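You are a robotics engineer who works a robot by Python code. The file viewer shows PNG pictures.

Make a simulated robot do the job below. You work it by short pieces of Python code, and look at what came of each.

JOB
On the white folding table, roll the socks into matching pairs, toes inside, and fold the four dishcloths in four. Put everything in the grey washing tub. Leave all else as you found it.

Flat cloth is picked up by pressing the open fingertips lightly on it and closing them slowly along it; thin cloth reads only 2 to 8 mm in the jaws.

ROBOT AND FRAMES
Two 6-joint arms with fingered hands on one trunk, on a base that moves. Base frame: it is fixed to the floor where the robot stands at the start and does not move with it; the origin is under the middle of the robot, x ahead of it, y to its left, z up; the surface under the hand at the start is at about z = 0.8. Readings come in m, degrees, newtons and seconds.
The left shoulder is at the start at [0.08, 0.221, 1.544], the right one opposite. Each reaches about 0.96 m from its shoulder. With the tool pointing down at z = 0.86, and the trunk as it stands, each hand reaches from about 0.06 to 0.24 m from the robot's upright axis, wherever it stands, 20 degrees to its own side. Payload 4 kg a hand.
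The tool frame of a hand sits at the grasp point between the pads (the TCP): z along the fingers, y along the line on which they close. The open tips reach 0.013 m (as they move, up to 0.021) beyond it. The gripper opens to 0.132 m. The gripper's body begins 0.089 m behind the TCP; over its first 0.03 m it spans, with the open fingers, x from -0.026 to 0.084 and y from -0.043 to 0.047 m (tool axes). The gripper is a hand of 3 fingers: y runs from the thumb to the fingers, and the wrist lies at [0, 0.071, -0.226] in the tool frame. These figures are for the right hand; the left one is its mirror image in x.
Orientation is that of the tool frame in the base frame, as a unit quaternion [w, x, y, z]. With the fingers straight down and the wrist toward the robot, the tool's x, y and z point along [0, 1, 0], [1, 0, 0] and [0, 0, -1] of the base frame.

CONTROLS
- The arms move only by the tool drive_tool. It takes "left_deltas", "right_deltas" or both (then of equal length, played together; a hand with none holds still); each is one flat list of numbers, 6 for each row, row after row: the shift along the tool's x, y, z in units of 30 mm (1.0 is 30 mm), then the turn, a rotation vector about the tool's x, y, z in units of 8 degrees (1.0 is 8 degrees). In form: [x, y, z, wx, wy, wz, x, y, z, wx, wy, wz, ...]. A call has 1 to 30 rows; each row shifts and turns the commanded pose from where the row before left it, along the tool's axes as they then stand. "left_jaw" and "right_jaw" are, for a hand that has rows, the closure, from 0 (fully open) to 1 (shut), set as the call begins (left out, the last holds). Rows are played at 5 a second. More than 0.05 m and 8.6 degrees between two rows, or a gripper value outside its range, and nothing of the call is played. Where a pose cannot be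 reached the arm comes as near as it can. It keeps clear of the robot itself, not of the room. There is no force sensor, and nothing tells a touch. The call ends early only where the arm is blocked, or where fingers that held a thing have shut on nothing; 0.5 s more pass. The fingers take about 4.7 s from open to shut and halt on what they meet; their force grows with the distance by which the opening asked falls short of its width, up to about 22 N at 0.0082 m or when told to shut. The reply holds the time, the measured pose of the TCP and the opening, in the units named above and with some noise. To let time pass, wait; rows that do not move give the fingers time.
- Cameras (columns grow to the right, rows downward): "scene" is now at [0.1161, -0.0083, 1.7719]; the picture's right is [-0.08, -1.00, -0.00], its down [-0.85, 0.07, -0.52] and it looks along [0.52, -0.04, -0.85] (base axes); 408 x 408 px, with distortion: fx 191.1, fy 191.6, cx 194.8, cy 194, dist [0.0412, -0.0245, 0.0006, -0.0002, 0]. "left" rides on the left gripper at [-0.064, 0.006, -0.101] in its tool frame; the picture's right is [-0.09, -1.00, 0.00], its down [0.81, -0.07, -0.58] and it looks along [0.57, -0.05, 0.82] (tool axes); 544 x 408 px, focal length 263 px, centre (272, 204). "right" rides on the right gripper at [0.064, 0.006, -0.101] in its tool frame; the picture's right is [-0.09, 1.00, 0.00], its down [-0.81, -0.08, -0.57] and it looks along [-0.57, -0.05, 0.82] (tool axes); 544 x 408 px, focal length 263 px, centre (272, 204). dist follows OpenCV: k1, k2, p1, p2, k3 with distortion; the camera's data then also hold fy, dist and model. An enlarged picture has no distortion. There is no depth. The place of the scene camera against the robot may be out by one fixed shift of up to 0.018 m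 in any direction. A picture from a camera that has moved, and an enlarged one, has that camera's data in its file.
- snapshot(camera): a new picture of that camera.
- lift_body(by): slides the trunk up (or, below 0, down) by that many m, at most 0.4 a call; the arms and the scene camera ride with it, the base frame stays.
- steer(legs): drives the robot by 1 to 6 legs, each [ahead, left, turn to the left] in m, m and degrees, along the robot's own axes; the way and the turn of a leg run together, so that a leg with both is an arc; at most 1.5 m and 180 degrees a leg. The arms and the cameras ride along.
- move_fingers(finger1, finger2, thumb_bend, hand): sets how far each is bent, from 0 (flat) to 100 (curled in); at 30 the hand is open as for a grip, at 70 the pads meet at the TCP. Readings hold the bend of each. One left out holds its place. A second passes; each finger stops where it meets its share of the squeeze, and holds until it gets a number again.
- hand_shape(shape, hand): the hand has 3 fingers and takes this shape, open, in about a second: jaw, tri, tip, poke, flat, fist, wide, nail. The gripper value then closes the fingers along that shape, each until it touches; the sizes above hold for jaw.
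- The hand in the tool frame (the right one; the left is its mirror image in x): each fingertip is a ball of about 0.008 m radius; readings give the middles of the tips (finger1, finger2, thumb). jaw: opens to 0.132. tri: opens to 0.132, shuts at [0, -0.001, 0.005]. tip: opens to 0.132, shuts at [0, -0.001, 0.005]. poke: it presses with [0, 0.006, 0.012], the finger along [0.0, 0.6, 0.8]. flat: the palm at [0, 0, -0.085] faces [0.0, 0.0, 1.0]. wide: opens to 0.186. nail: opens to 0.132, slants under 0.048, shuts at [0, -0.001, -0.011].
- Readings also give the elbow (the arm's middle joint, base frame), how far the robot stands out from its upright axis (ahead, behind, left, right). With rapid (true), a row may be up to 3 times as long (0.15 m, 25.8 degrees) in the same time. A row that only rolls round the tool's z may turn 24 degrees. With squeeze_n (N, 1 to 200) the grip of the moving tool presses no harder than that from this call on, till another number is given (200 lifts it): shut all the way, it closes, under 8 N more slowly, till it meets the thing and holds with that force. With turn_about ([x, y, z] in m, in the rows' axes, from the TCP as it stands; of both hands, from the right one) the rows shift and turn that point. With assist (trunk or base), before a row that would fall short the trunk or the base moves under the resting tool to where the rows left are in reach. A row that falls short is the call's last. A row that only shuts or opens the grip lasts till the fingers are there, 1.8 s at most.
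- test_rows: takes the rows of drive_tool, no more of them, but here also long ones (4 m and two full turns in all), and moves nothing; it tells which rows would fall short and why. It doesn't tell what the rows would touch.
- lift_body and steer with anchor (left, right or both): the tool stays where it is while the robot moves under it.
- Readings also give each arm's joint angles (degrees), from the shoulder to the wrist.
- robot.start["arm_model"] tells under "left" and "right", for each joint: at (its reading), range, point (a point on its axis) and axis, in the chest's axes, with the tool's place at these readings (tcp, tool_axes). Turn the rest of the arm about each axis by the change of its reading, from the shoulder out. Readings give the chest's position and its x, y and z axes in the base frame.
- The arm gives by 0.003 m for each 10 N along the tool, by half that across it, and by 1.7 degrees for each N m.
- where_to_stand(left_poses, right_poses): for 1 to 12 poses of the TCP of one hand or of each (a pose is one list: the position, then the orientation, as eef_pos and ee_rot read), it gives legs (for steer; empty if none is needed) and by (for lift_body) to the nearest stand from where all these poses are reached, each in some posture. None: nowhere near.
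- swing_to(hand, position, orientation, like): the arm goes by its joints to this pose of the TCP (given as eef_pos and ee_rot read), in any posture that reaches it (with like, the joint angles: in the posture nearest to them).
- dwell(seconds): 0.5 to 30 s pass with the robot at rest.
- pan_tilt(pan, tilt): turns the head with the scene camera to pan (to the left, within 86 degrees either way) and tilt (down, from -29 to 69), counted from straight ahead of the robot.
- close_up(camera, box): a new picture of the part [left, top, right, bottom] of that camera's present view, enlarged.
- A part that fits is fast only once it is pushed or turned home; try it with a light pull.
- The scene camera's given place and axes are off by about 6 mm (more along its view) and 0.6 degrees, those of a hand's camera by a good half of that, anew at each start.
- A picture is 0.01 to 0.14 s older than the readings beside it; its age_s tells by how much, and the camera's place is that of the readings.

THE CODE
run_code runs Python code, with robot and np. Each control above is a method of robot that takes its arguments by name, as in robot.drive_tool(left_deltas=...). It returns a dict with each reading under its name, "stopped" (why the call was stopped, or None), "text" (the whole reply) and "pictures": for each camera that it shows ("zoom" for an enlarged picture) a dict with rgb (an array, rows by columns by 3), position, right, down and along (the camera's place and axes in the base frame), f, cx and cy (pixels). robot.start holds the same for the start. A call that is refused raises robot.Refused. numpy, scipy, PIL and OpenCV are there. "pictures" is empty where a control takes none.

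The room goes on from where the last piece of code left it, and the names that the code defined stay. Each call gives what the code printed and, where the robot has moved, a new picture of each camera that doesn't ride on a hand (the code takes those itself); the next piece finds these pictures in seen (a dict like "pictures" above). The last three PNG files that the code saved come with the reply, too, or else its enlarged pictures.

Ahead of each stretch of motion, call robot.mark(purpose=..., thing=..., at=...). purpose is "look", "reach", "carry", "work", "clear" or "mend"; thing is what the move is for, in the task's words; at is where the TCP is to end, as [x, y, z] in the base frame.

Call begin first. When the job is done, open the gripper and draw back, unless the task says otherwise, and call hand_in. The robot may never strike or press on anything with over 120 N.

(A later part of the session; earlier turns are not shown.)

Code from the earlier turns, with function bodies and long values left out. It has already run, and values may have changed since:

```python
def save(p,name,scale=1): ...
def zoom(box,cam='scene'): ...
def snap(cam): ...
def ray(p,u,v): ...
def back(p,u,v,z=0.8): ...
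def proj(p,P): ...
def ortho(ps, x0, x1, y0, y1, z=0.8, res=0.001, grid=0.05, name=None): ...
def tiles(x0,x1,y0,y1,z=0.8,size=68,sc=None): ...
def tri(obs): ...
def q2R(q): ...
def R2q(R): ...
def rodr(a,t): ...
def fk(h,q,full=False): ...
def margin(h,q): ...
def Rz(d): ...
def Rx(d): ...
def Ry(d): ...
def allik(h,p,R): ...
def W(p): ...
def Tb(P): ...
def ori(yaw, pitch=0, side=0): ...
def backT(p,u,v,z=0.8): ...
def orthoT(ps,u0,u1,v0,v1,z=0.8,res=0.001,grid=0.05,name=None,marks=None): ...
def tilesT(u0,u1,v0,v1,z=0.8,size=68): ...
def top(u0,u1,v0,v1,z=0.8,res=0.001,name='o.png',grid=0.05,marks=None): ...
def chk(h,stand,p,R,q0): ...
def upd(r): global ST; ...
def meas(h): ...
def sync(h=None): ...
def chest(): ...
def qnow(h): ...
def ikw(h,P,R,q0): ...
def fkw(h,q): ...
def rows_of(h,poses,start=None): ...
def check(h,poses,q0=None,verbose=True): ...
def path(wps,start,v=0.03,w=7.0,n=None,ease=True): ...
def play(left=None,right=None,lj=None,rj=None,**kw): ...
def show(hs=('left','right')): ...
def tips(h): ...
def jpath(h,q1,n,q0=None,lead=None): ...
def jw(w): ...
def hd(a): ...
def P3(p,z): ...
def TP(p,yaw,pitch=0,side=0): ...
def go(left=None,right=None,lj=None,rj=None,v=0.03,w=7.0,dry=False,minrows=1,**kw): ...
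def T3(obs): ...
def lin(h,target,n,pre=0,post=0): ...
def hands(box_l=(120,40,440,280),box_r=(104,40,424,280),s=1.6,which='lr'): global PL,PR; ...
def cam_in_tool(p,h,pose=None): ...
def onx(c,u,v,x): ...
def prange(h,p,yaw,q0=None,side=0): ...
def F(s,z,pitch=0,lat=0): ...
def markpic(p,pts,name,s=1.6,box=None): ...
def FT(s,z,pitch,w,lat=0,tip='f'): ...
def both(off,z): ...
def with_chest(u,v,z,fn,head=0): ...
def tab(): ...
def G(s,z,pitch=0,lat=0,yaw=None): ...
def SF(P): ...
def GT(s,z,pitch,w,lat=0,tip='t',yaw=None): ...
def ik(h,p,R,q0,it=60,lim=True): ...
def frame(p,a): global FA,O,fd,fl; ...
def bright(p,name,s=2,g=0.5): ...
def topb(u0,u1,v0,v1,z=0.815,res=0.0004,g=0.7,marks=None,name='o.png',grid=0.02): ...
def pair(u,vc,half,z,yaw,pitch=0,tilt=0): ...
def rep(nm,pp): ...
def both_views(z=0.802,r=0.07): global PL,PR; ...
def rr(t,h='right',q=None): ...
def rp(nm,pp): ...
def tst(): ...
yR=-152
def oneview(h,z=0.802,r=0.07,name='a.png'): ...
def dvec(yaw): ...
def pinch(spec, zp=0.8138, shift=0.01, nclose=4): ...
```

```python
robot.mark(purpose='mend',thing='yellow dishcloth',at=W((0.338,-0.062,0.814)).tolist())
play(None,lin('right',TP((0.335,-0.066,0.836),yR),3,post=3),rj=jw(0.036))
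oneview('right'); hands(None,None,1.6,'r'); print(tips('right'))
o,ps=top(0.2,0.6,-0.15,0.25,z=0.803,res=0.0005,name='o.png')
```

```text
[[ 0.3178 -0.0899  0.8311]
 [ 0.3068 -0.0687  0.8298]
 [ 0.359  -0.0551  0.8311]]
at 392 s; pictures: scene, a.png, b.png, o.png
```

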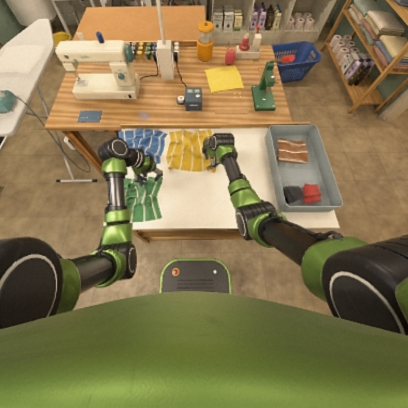

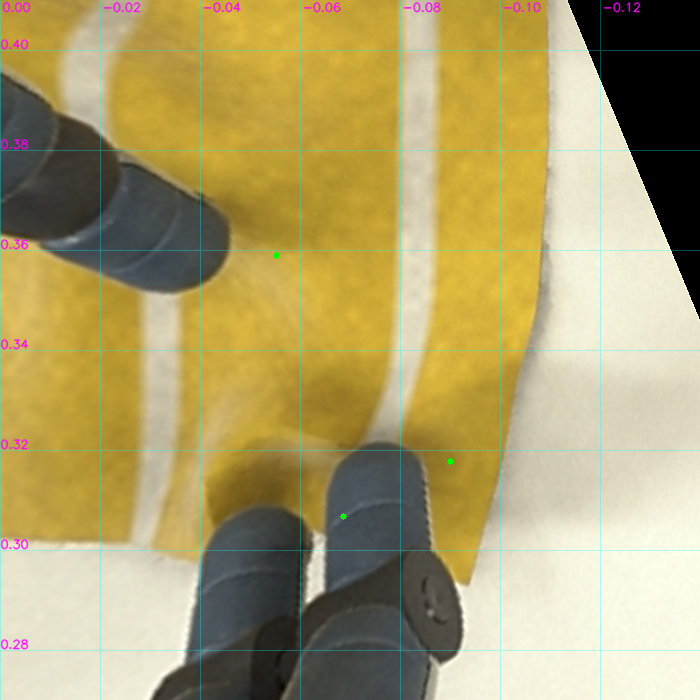

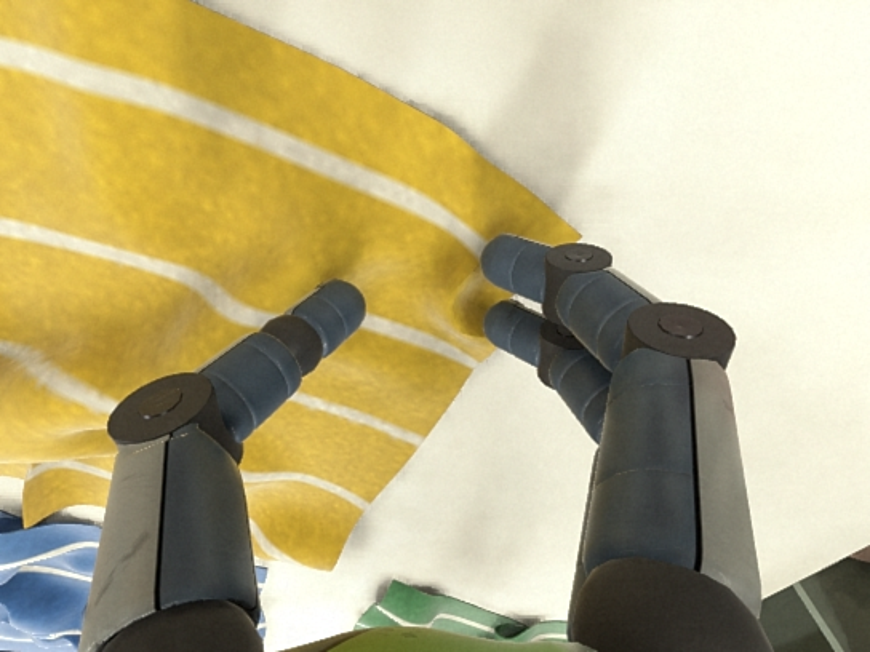

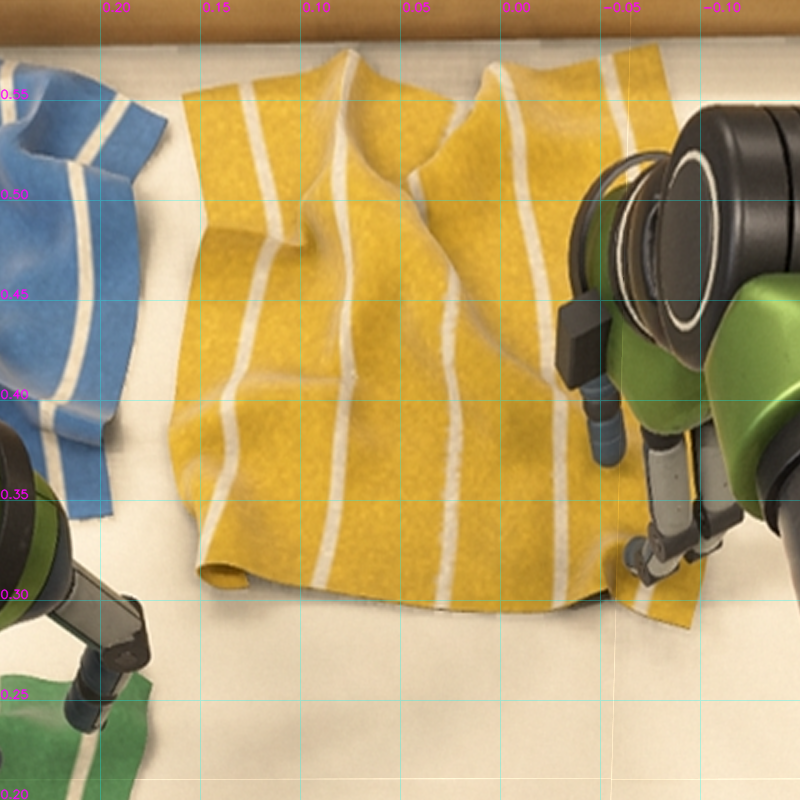

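```python
play(None,[TP((0.336,-0.066,0.828),yR)])
pinch({'right':(0.337,-0.066,yR)},shift=0.014,nclose=6)
save(zoom((210,110,340,260),'right'),'a.png',1.4)
```

```text
right T [ 0.3374 -0.0674  0.8153] err mm [ 0.4 -1.4  1.5] deg [ 0.1 -0.1  0.1] w 0.0362 bend [59.0, 59.0, 59.0] q [-12.  24.  58.  14. -44. 158.]
right T [ 0.3507 -0.0606  0.8159] err mm [ 1.4 -1.2  2.1] deg [0.2 0.  0.3] w 0.0 bend [71.0, 68.0, 70.0] q [-12.  27.  54.  14. -43. 158.]
at 397 s; pictures: scene, a.png
```

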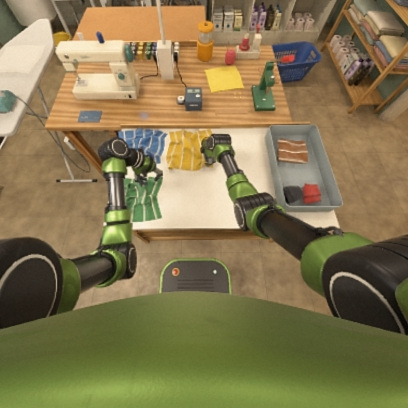

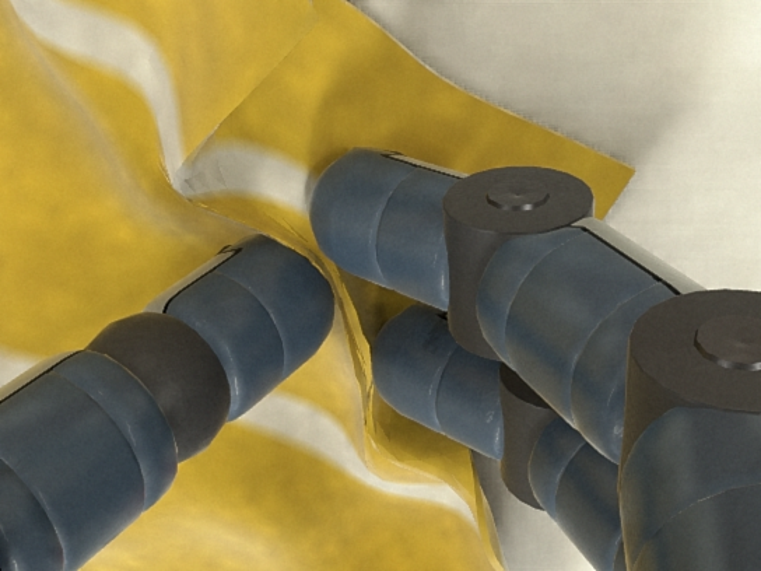

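```python
robot.mark(purpose='work',thing='draw the yellow dishcloth nearer to unroll its corner',at=W((0.29,-0.145,0.835)).tolist())
go([TP((0.22,0.17,0.915),125),TP((0.27,0.13,0.89),150)],[TP((0.343,-0.068,0.828),yR),TP((0.29,-0.145,0.835),yR)],lj=jw(0.036),v=0.015)
show()
o,ps=top(0.15,0.6,-0.22,0.25,z=0.803,res=0.0006,name='o.png')
hands(None,None,1.6,'lr')
```

```text
left T [0.2702 0.1284 0.8903] err mm [ 0.2 -1.6  0.3] deg [0.1 0.  0.2] w 0.0356 bend [59.0, 59.0, 59.0] q [ -8.  11.  90.  15. -64. 156.]
right T [ 0.2898 -0.1463  0.8346] err mm [-0.2 -1.3 -0.4] deg [ 0.2 -0.1  0.3] w 0.0 bend [71.0, 69.0, 70.0] q [ -4.  13.  78.  19. -55. 150.]
at 399 s; pictures: scene, o.png, a.png, b.png
```

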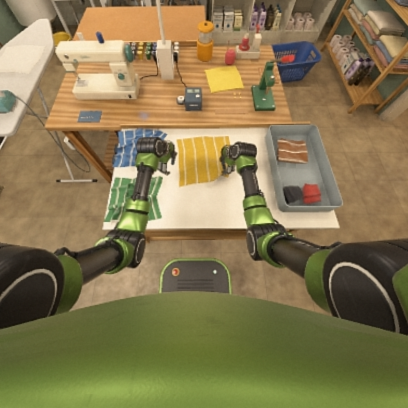

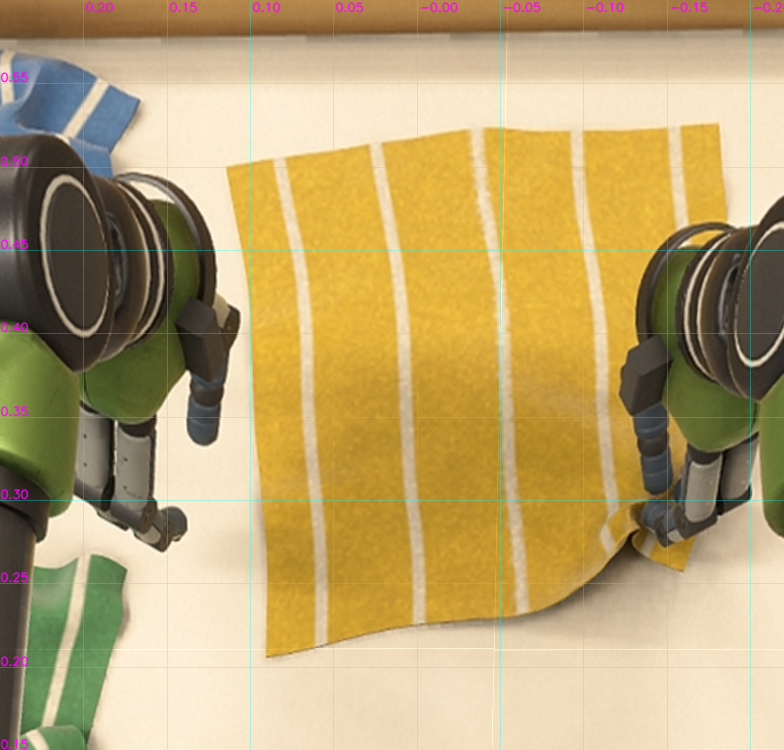

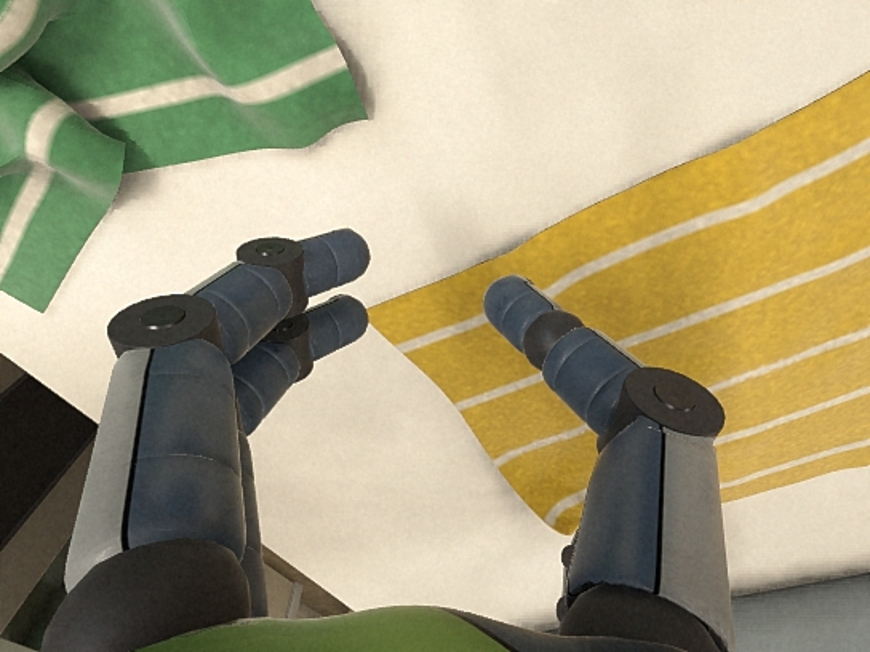

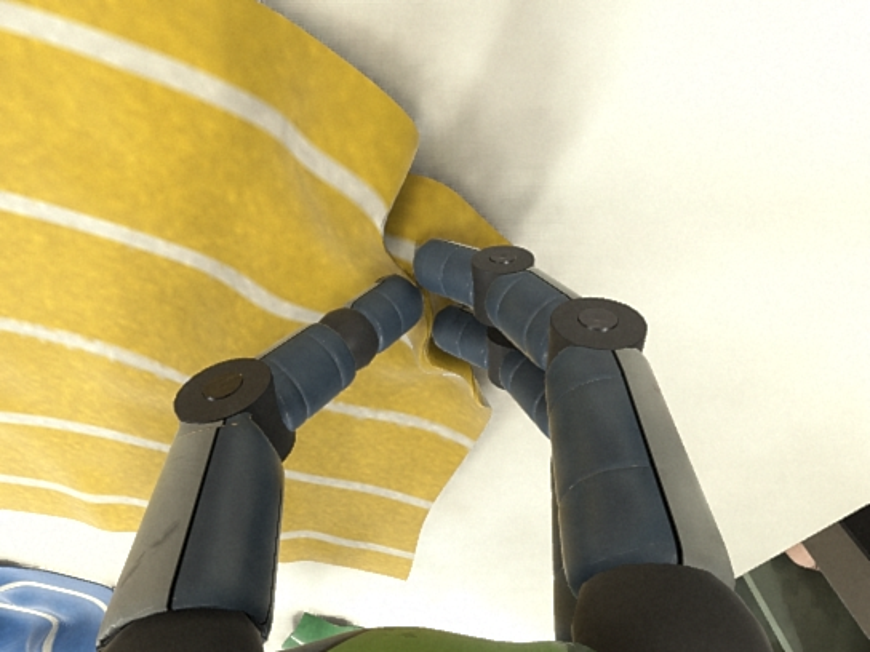

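```python
yL=148
robot.mark(purpose='reach',thing='yellow dishcloth',at=W((0.248,0.062,0.814)).tolist())
go([TP((0.254,0.075,0.855),yL),TP((0.250,0.063,0.828),yL)],None,lj=jw(0.034),v=0.022)
show(('left',)); oneview('left'); print(tips('left'))
```

```text
left T [0.2495 0.0616 0.8278] err mm [-0.5 -1.4 -0.2] deg [-0.1 -0.  -0.3] w 0.034 bend [60.0, 60.0, 60.0] q [-17.  10.  81.  12. -52. 162.]
[[0.2348 0.0853 0.8231]
 [0.2216 0.0644 0.8229]
 [0.2719 0.0483 0.8238]]
at 401 s; pictures: scene, a.png
```

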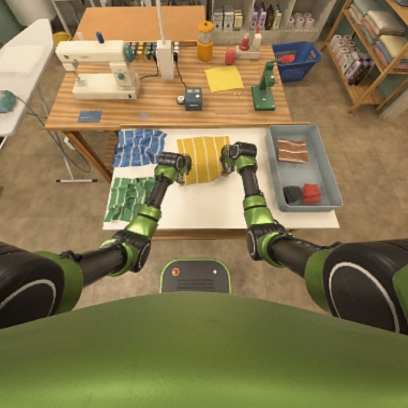

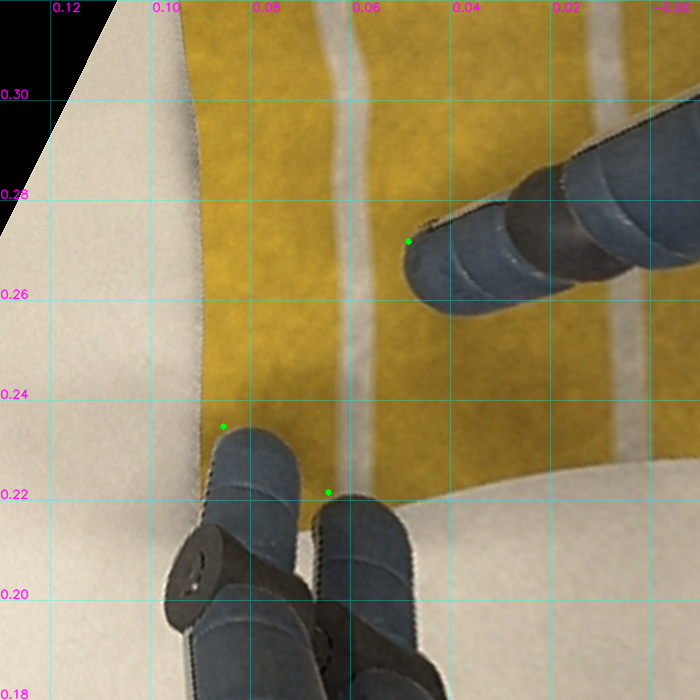

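```python
pinch({'left':(0.251,0.0625,yL)},shift=0.013,nclose=6)
hands((200,110,340,260),None,1.4,'l')
o,ps=top(0.15,0.6,-0.22,0.25,z=0.803,res=0.0006,name='o.png')
```

```text
left T [0.2513 0.0609 0.8152] err mm [ 0.3 -1.6  1.4] deg [ 0.   0.  -0.3] w 0.034 bend [60.0, 60.0, 60.0] q [-17.  11.  78.  12. -50. 161.]
left T [0.2627 0.0541 0.8146] err mm [ 0.7 -1.5  0.8] deg [ 0.   0.  -0.3] w 0.0 bend [73.0, 72.0, 70.0] q [-18.  13.  75.  12. -49. 161.]
at 404 s; pictures: scene, a.png, o.png
```

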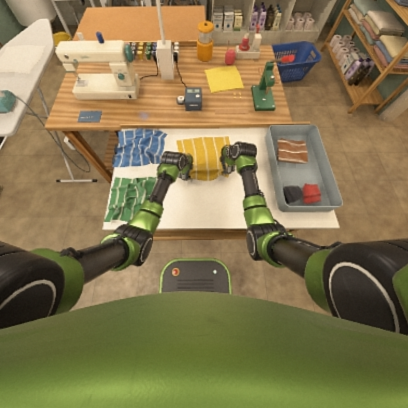

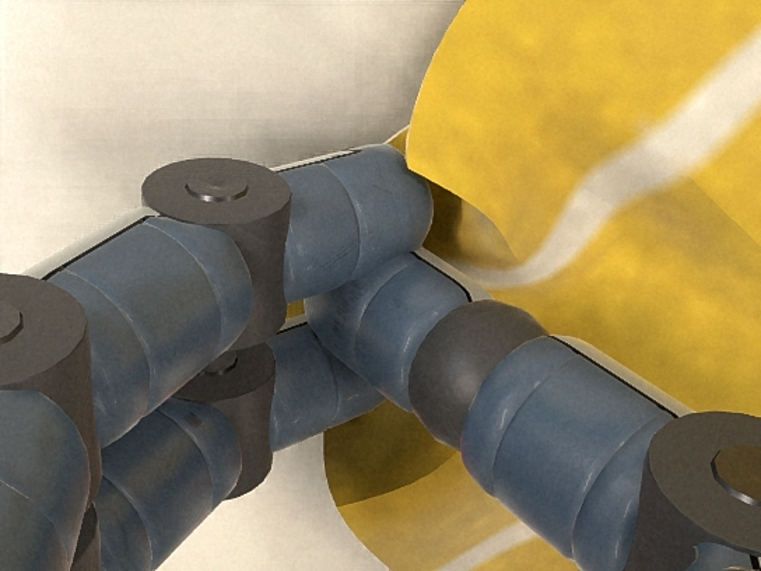

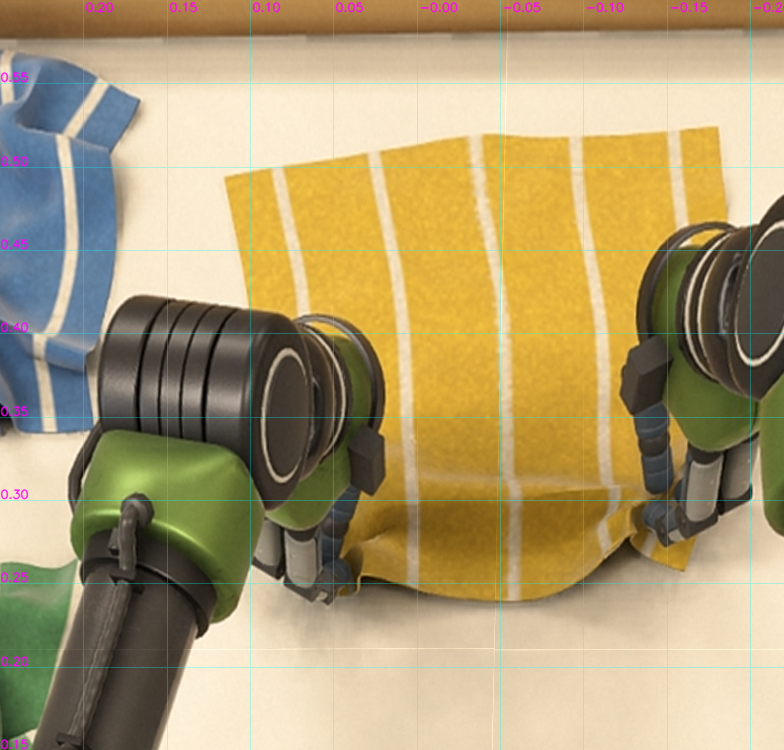

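```python
robot.mark(purpose='mend',thing='yellow dishcloth',at=W((0.258,0.058,0.814)).tolist())
play([TP((0.262,0.055,0.824),yL),TP((0.260,0.056,0.83),yL,-1)],None)
hands((200,110,340,260),None,1.4,'l'); import shutil; shutil.copy('a.png','b.png')
play(lin('left',TP((0.256,0.058,0.832),yL,-2),3,post=3),None,lj=jw(0.038))
show(('left',)); oneview('left'); print(tips('left'))
o,ps=top(0.15,0.6,-0.22,0.25,z=0.803,res=0.0006,name='o.png')
```

```text
left T [0.2563 0.0562 0.8319] err mm [ 0.3 -1.8 -0.1] deg [-0.1 -0.2 -0.3] w 0.0389 bend [59.0, 58.0, 58.0] q [-18.  12.  79.  10. -54. 163.]
[[0.2403 0.0806 0.8272]
 [0.2273 0.0598 0.8283]
 [0.2797 0.042  0.8269]]
at 407 s; pictures: scene, b.png, a.png, o.png
```

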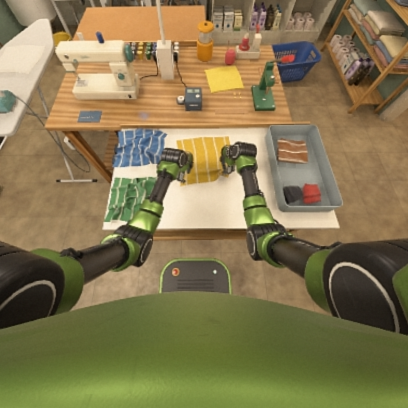

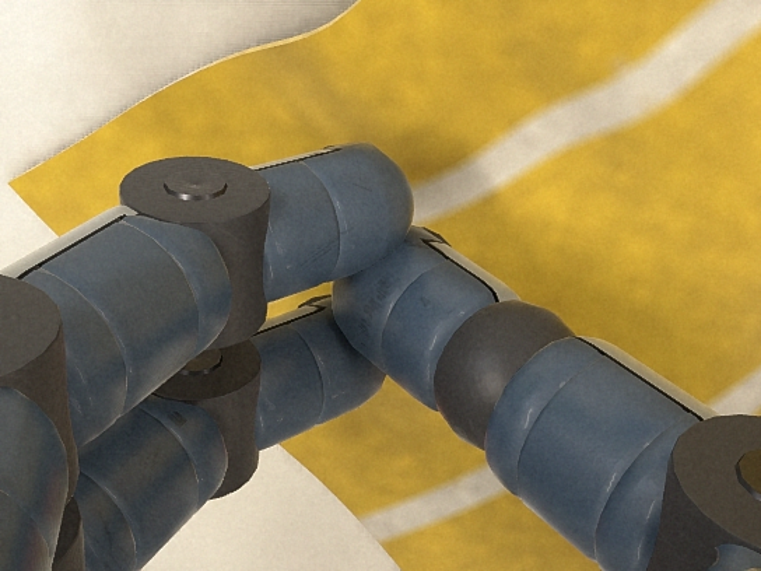

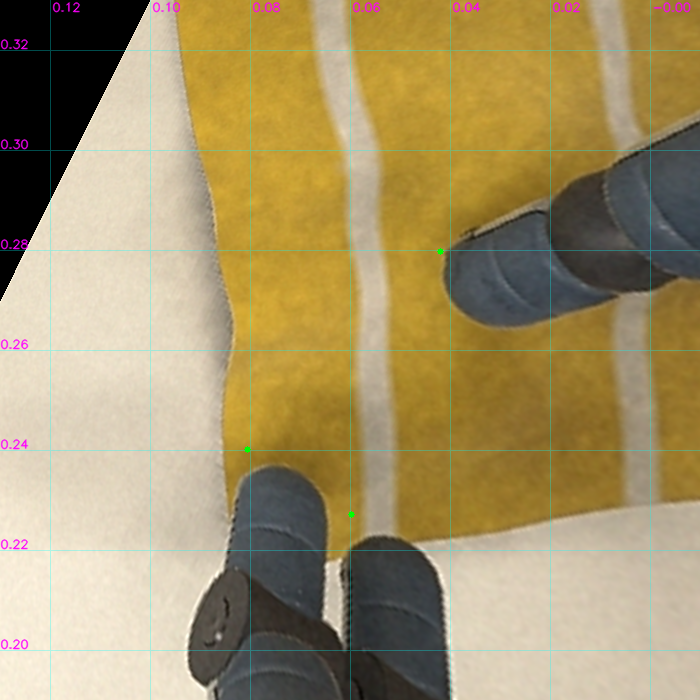

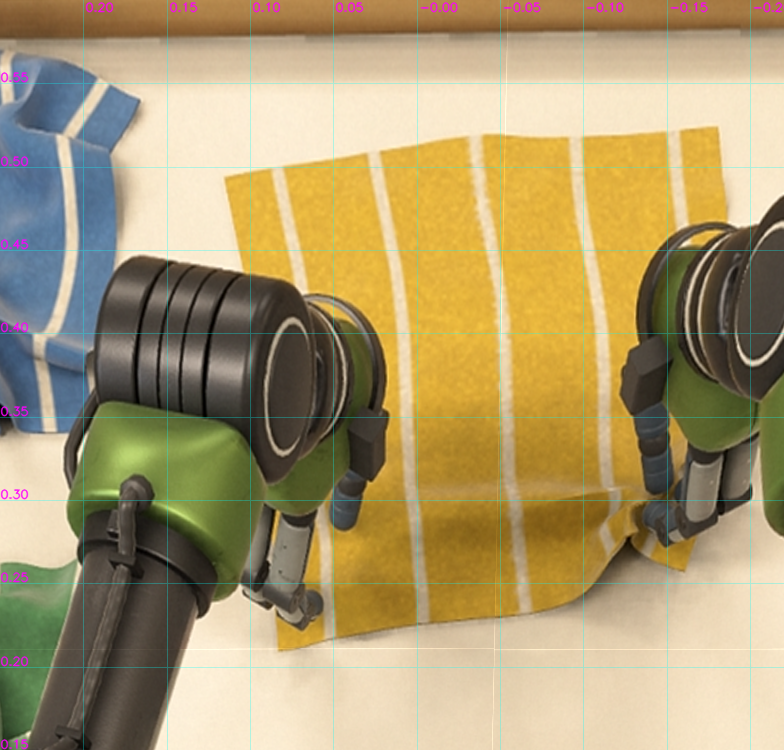

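```python
def pinch(spec,zp=0.8135,shift=0.012,nclose=6,pt=-1.8):
    a={h:None for h in ('left','right')}
    for h,(u,v,y) in spec.items():
        a[h]=[TP((u,v,zp+0.008),y,pt),TP((u,v,zp+0.002),y,pt),TP((u,v,zp),y,pt),TP((u,v,zp),y,pt)]
    play(a['left'],a['right']); show(tuple(spec))
    for h,(u,v,y) in spec.items():
        a[h]=lin(h,TP(np.array((u,v,zp))-shift*dvec(y),y,pt),nclose,post=2)
    play(a['left'],a['right'],1,1); show(tuple(spec))
pinch({'left':(0.257,0.0575,yL)},zp=0.8131,nclose=7)
hands((200,110,340,260),None,1.4,'l')
```

```text
left T [0.2578 0.0556 0.8154] err mm [ 0.8 -1.9  2.3] deg [-0.  -0.2 -0.3] w 0.039 bend [59.0, 58.0, 58.0] q [-18.  13.  75.  11. -51. 162.]
left T [0.268  0.0492 0.8149] err mm [ 0.9 -1.9  1.8] deg [-0.3 -0.2 -0.2] w 0.0 bend [73.0, 73.0, 70.0] q [-18.  15.  72.  11. -50. 162.]
at 411 s; pictures: scene, a.png
```

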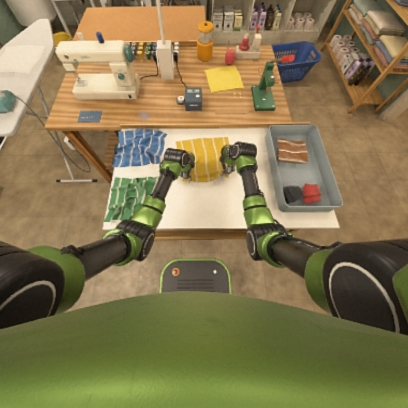

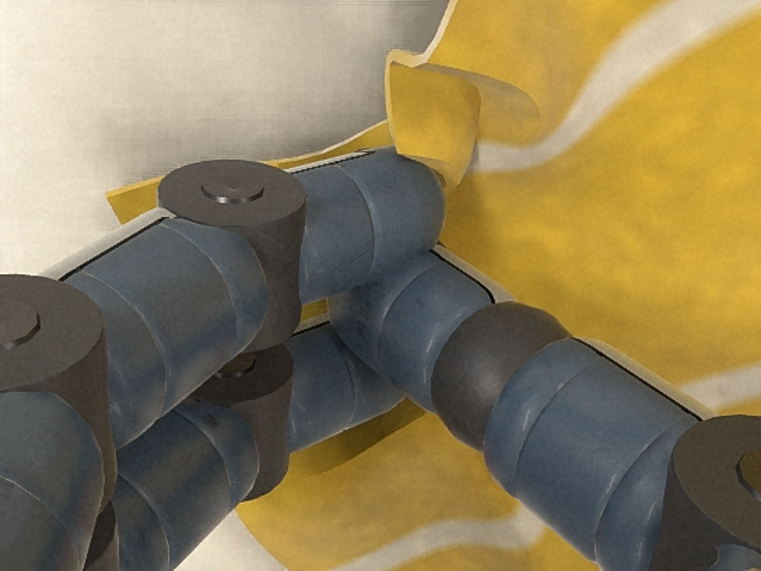

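```python
hands(None,None,1.6,'l')
save(zoom((160,140,215,195),'scene'),'b.png',2.0)
```

```text
at 411 s; pictures: a.png, b.png
```

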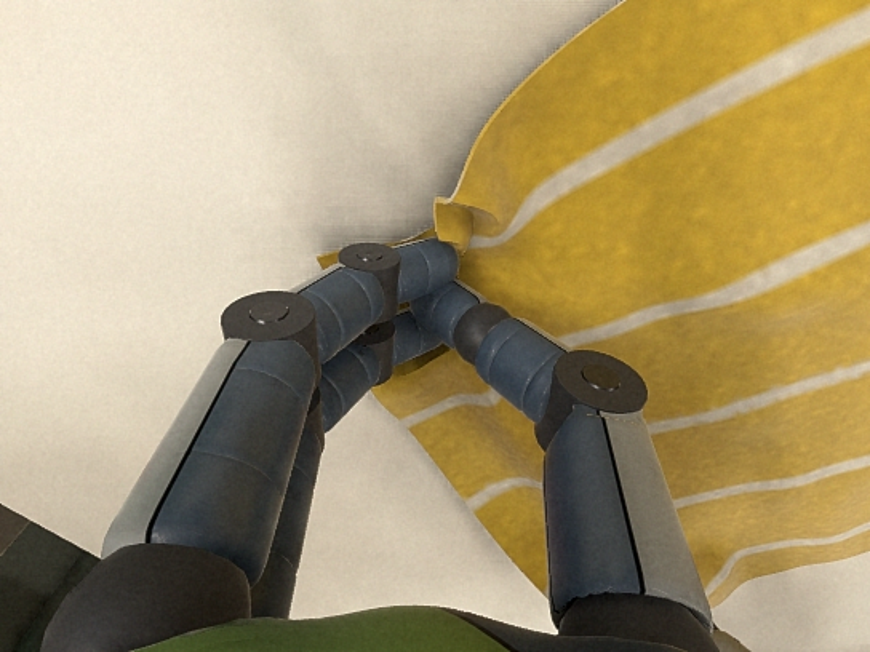

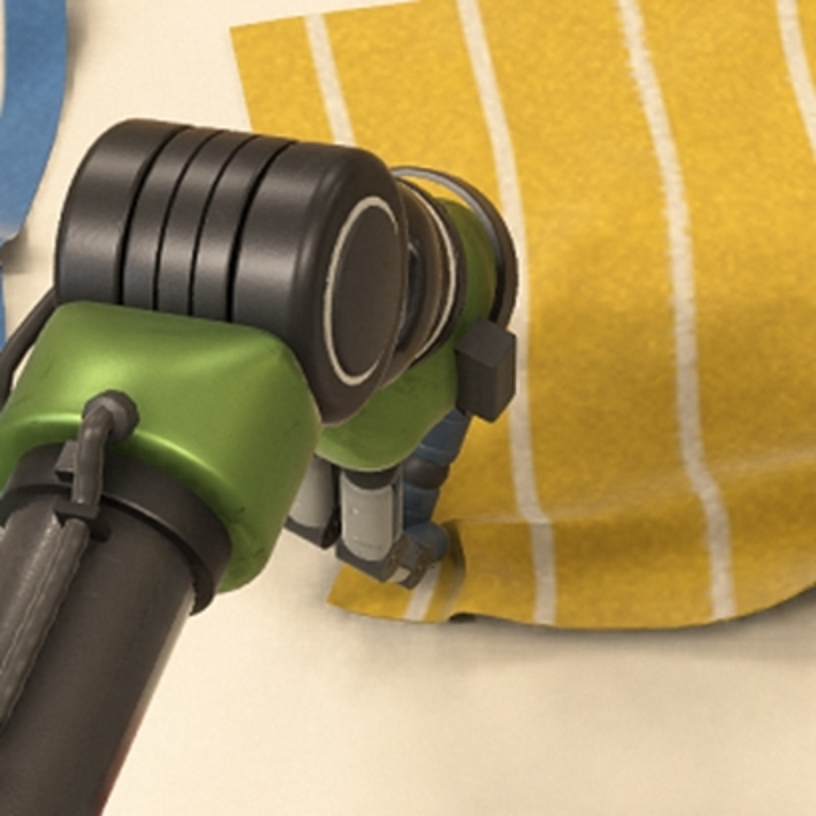

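```python
yL=97
robot.mark(purpose='mend',thing='yellow dishcloth',at=W((0.24,0.055,0.814)).tolist())
play([TP((0.266,0.051,0.823),148,-1.8)],None)
go([TP((0.258,0.053,0.838),130,-1.8),TP((0.241,0.055,0.83),yL,-1.8)],None,lj=jw(0.034),w=8)
show(('left',)); oneview('left'); print(tips('left'))
```

```text
left T [0.2417 0.0533 0.8301] err mm [ 0.7 -1.7  0.1] deg [-0.3  0.1 -0.2] w 0.0339 bend [60.0, 60.0, 60.0] q [-14.  16.  73.  36. -77. 106.]
[[0.2507 0.0795 0.8261]
 [0.2266 0.0767 0.8254]
 [0.2451 0.0281 0.8248]]
at 414 s; pictures: scene, a.png
```

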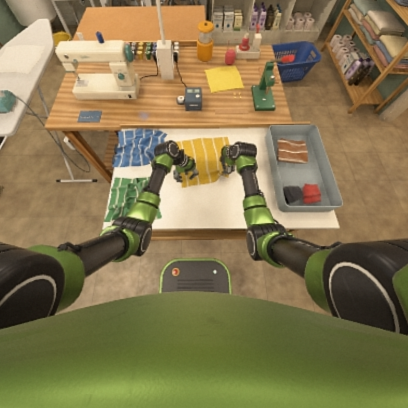

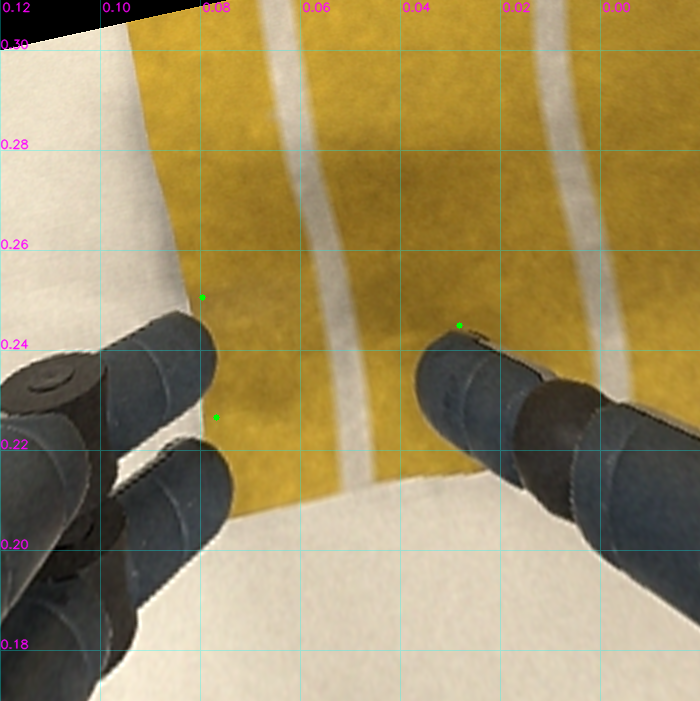

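```python
pinch({'left':(0.240,0.051,yL)},zp=0.8135,nclose=6,pt=-1.2)
hands((200,110,340,260),None,1.4,'l')
o,ps=top(0.15,0.6,-0.22,0.25,z=0.803,res=0.0006,name='o.png')
```

```text
left T [0.2407 0.0491 0.8152] err mm [ 0.7 -1.9  1.7] deg [ 0.1 -0.2 -0.2] w 0.034 bend [60.0, 60.0, 60.0] q [-14.  16.  70.  38. -74. 104.]
left T [0.2422 0.0373 0.8158] err mm [ 0.8 -1.8  2.3] deg [ 0.2 -0.2 -0.2] w 0.0 bend [72.0, 71.0, 70.0] q [-15.  17.  69.  37. -73. 105.]
at 417 s; pictures: scene, a.png, o.png
```

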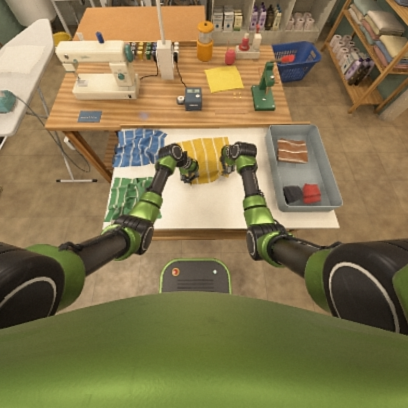

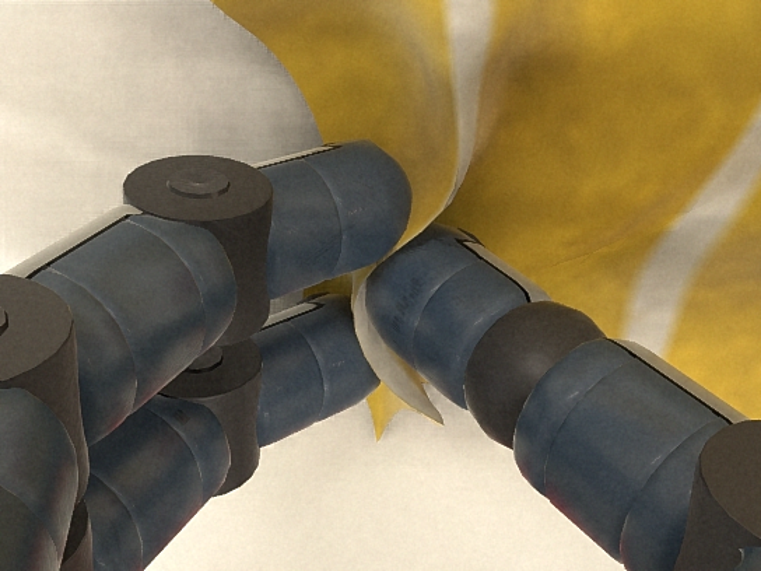

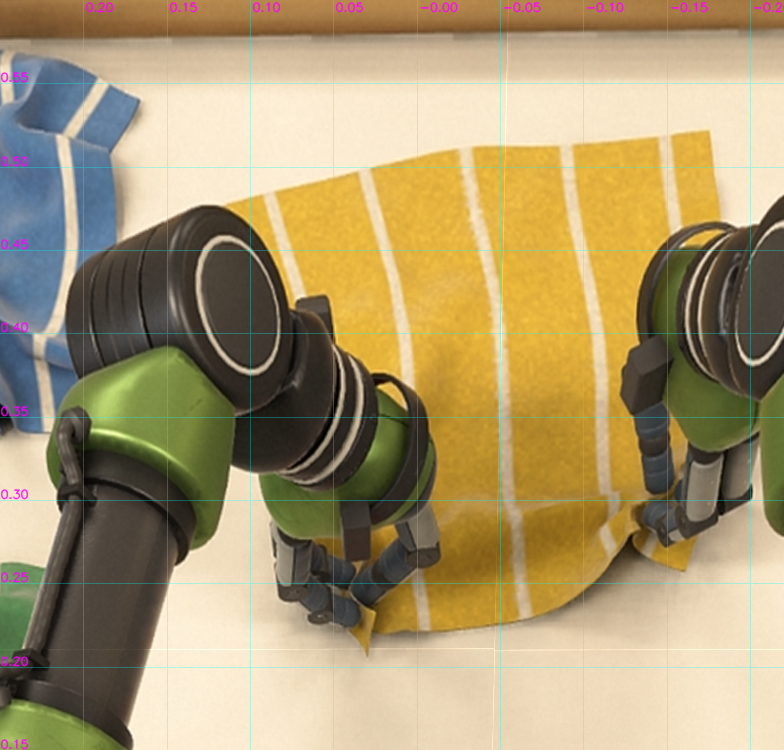

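```python
robot.mark(purpose='work',thing='fold the yellow dishcloth',at=W((0.16,0.052,0.92)).tolist())
Lw=[TP((0.236,0.042,0.835),96),TP((0.19,0.05,0.87),92),TP((0.155,0.052,0.915),90)]
Rw=[TP((0.278,-0.146,0.842),-153),TP((0.215,-0.144,0.862),-156),TP((0.165,-0.143,0.892),-158)]
go(Lw,Rw,v=0.016)
show()
o,ps=top(0.05,0.5,-0.26,0.2,z=0.803,res=0.0006,name='o.png')
hands(None,None,1.6,'lr')
```

```text
left T [0.1551 0.0504 0.9146] err mm [ 0.1 -1.6 -0.4] deg [ 0.1 -0.  -0.3] w 0.0 bend [72.0, 71.0, 70.0] q [-16.   5. 102.  38. -93. 113.]
right T [ 0.1647 -0.1448  0.8914] err mm [-0.3 -1.8 -0.6] deg [ 0.1 -0.2 -0.2] w 0.0 bend [71.0, 70.0, 70.0] q [ -7.  -6. 110.  11. -65. 163.]
at 420 s; pictures: scene, o.png, a.png, b.png
```

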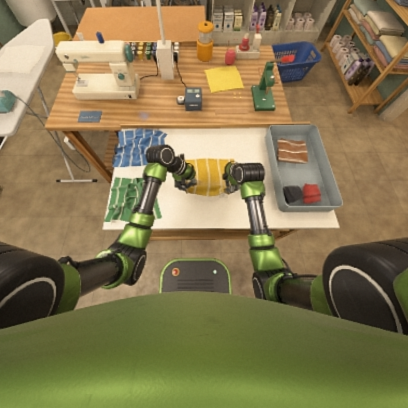

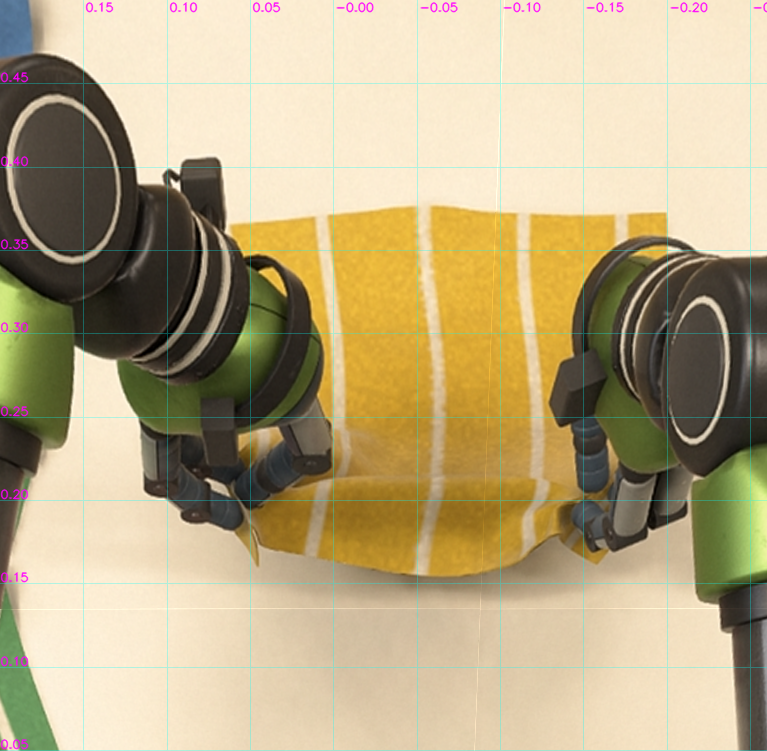

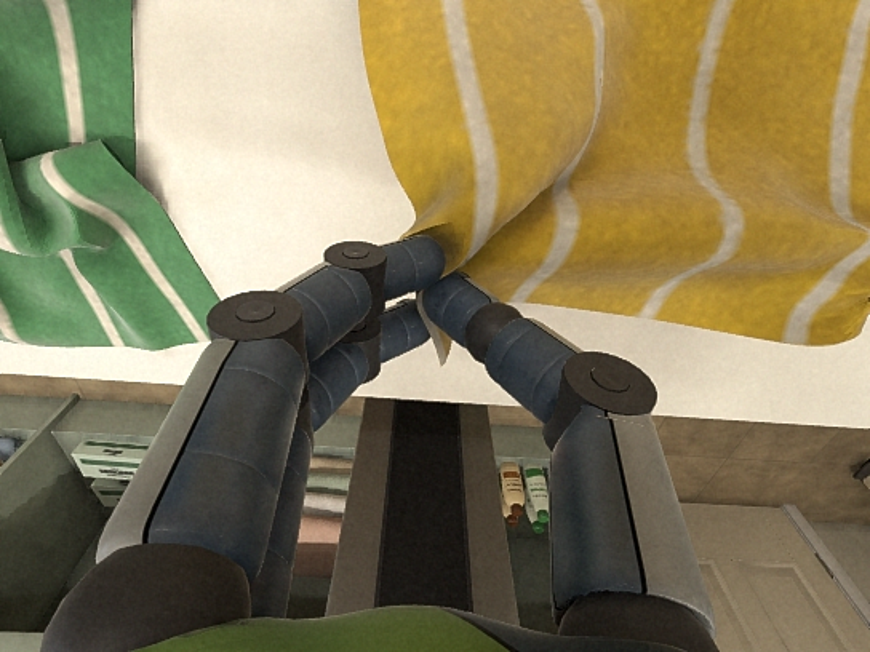

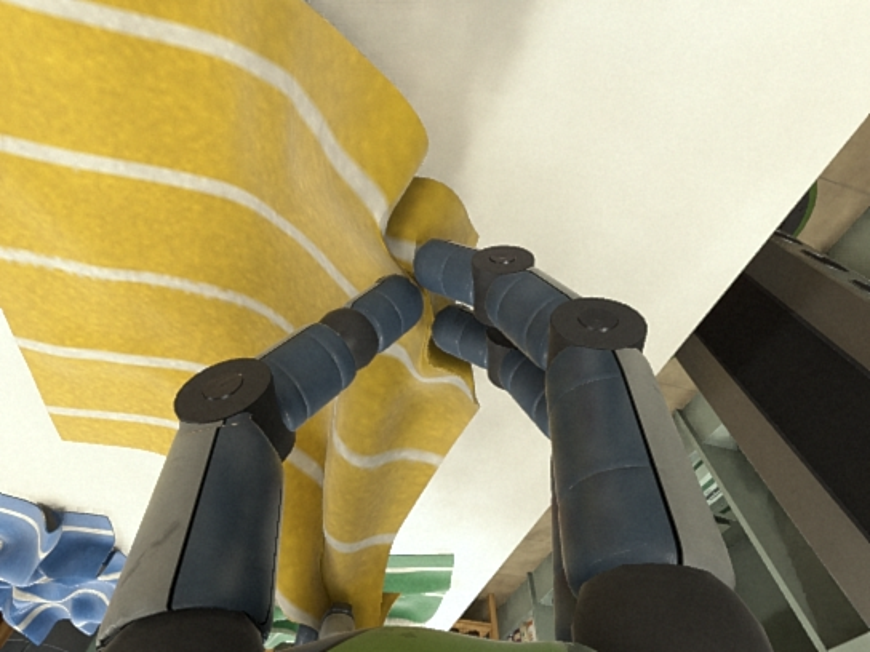

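```python
Lw=[TP((0.21,0.049,0.925),90,0,-3),TP((0.27,0.047,0.905),90,0,-8),TP((0.31,0.046,0.868),90,0,-10),TP((0.322,0.046,0.848),90,0,-10)]
Rw=[TP((0.21,-0.147,0.902),-156,-4),TP((0.26,-0.149,0.888),-154,-10),TP((0.293,-0.150,0.862),-153,-15),TP((0.304,-0.150,0.846),-153,-16)]
go(Lw,Rw,v=0.018,dry=True)
robot.mark(purpose='work',thing='fold the yellow dishcloth',at=W((0.322,0.046,0.848)).tolist())
go(Lw,Rw,v=0.018)
show()
o,ps=top(0.05,0.5,-0.26,0.2,z=0.803,res=0.0006,name='o.png')
hands(None,None,1.6,'lr')
```

```text
left rows 12 min margin 10 max joint step 17 bad [] end q [-11.  52.  12.  44. -72.  87.]
right rows 12 min margin 9 max joint step 6 bad [] end q [ -6.  27.  61.   9. -66. 157.]
left T [0.3245 0.0444 0.8473] err mm [ 2.5 -1.6 -0.7] deg [-0.   0.   0.1] w 0.0 bend [72.0, 71.0, 70.0] q [-11.  47.  23.  43. -76.  91.]
right T [ 0.3041 -0.1514  0.846 ] err mm [ 0.1 -1.4 -0. ] deg [ 0.  -0.1  0.1] w 0.0 bend [71.0, 69.0, 70.0] q [ -6.  26.  64.   9. -67. 157.]
at 423 s; pictures: scene, o.png, a.png, b.png
```

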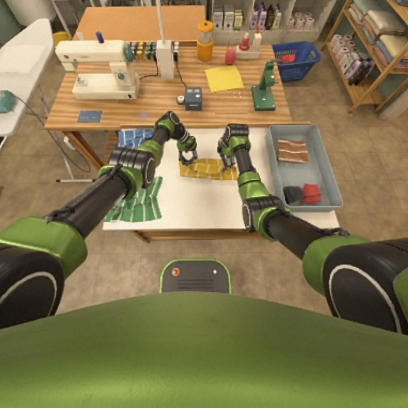

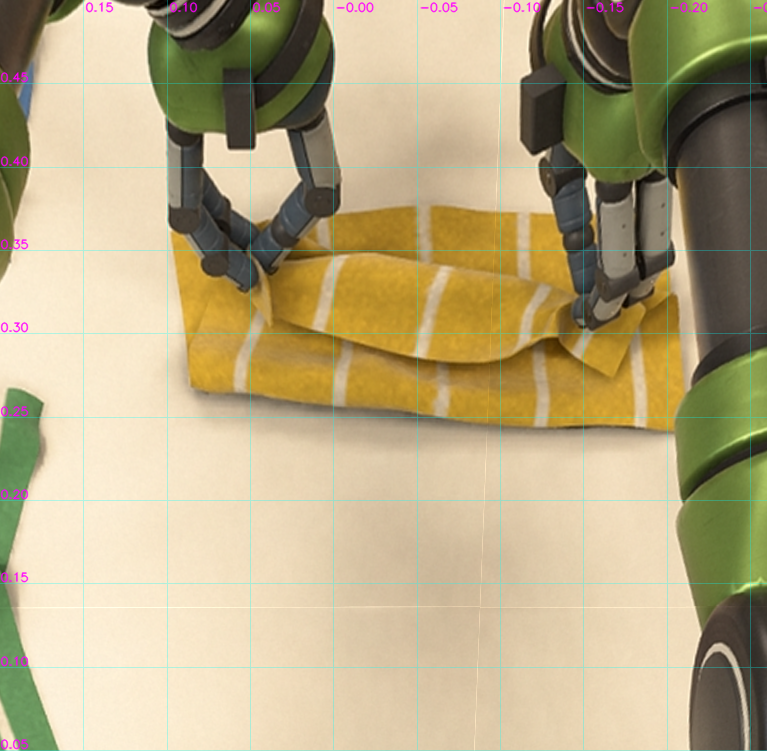

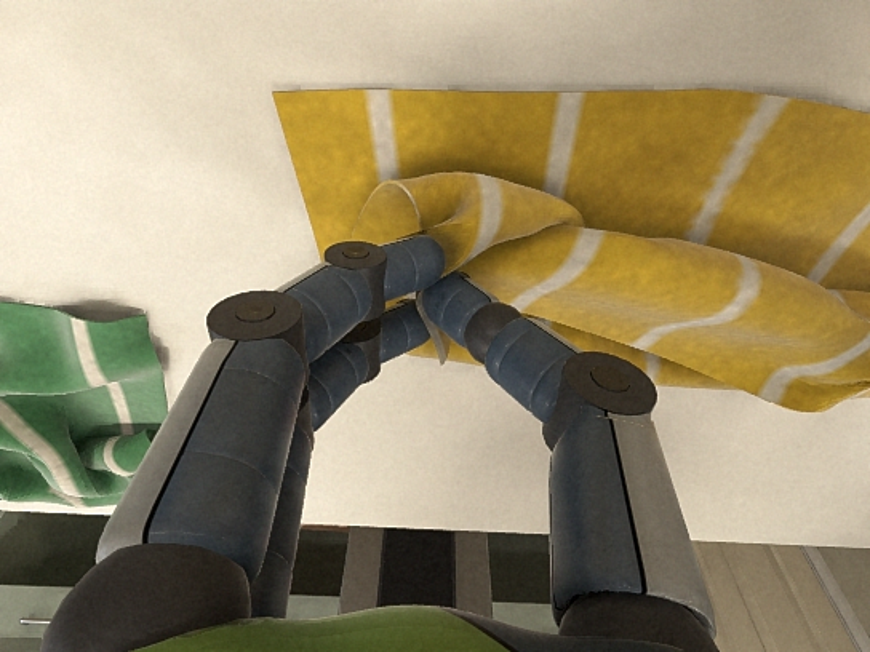

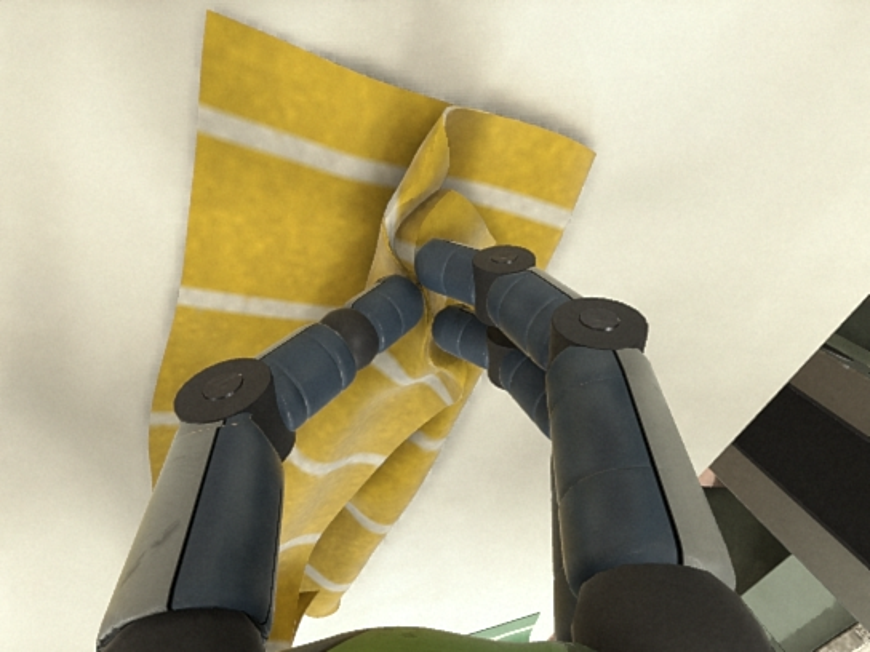

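```python
def PL_(u,z,v=0.047,y=90,p=0,s=0): return TP((u,v,z),y,p,s)
def PR_(u,z,v=-0.149,y=-155,p=0,s=0): return TP((u,v,z),y,p,s)
for u,z in [(0.10,1.08),(0.12,1.08),(0.14,1.08),(0.2,1.03),(0.3,0.95),(0.34,0.925)]:
    print(u,z,rr(PL_(u,z),'left'),'|',rr(PR_(u+0.01,z-0.025,y=-152),'right'),'|',rr(PR_(u+0.01,z-0.025,y=-145),'right'))
print(robot.start['arm_model']['right']['range'])
```

```text
0.1 1.08 [ -19    9  128   42 -114  134] m0  | [ -6  -4 137  14 -95 164] m8  | [ -4  -3 137  19 -97 158] m10 
0.12 1.08 [ -18   11  124   42 -114  133] m0  | [ -5  -1 134  14 -95 164] m8  | [ -4   0 133  20 -97 158] m13 
0.14 1.08 [ -17   13  121   42 -114  131] m1  | [ -5   2 131  15 -95 163] m8  | [ -4   2 130  20 -97 157] m14 
0.2 1.03 [ -15   17  106   40 -106  122] m8  | [ -4   6 116  15 -85 160] m12  | [ -3   7 115  20 -87 153] m18 
0.3 0.95 [-12  28  75  39 -92 107] m22  | [ -3  17  87  17 -68 154] m17  | [ -2  18  86  22 -70 146] m25 
0.34 0.925 [-11  35  59  39 -86 101] m28  | [ -3  23  74  18 -61 152] m20  | [ -2  24  73  23 -64 143] m28 
[[-107.0, 107.0], [-66.0, 124.0], [0.0, 0.0], [2.0, 147.0], [-164.0, 164.0], [-115.0, 115.0], [-172.0, 172.0]]
at 423 s; pictures: none, as the robot has not moved
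```

```python
for y,p,s in [(100,0,0),(105,8,0),(110,8,0),(100,10,5),(95,0,8),(110,0,0)]:
    print(y,p,s,rr(PL_(0.12,1.08,y=y,p=p,s=s),'left'),rr(PL_(0.2,1.03,y=y,p=p,s=s),'left'))
```

```text
100 0 0 [ -18   10  126   37 -110  139] m5  [ -15   15  108   36 -101  130] m13 
105 8 0 [ -15    5  129   41 -102  141] m12  [-12  12 111  42 -95 131] m20 
110 8 0 [ -15    4  130   38 -100  144] m15  [-12  11 112  39 -92 135] m23 
100 10 5 [ -14    3  131   43 -100  134] m14  [-11  10 113  44 -93 124] m21 
95 0 8 [ -20    6  130   34 -107  131] m7  [-16  12 113  35 -99 122] m15 
110 0 0 [ -19    8  128   31 -106  146] m9  [-16  14 110  32 -97 137] m18
at 423 s; pictures: none, as the robot has not moved
```

```python
robot.mark(purpose='mend',thing='yellow dishcloth',at=W((0.125,0.047,1.08)).tolist())
Lw=[PL_(0.285,0.92,y=92,s=-4),PL_(0.205,1.0,y=96,p=5),PL_(0.125,1.08,y=100,p=10,s=2)]
Rw=[PR_(0.275,0.90,y=-153,p=-8),PR_(0.20,0.975,y=-152,p=-2),PR_(0.125,1.055,y=-150,p=0)]
go(Lw,Rw,v=0.025)
robot.dwell(seconds=0.6)
show()
hands(None,None,1.6,'lr')
save(zoom((160,130,260,230),'scene'),'o.png',1.8)
```

```text
left T [0.1255 0.0451 1.08  ] err mm [ 0.5 -1.9  0. ] deg [-0.2  0.2  0.3] w 0.0 bend [72.0, 71.0, 70.0] q [ -13.    6.  129.   45. -102.  136.]
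right T [ 0.1245 -0.1508  1.0544] err mm [-0.5 -1.8 -0.6] deg [ 0.  -0.2 -0.1] w 0.0 bend [71.0, 70.0, 70.0] q [ -5.  -2. 135.  16. -96. 162.]
at 428 s; pictures: scene, a.png, b.png, o.png
```

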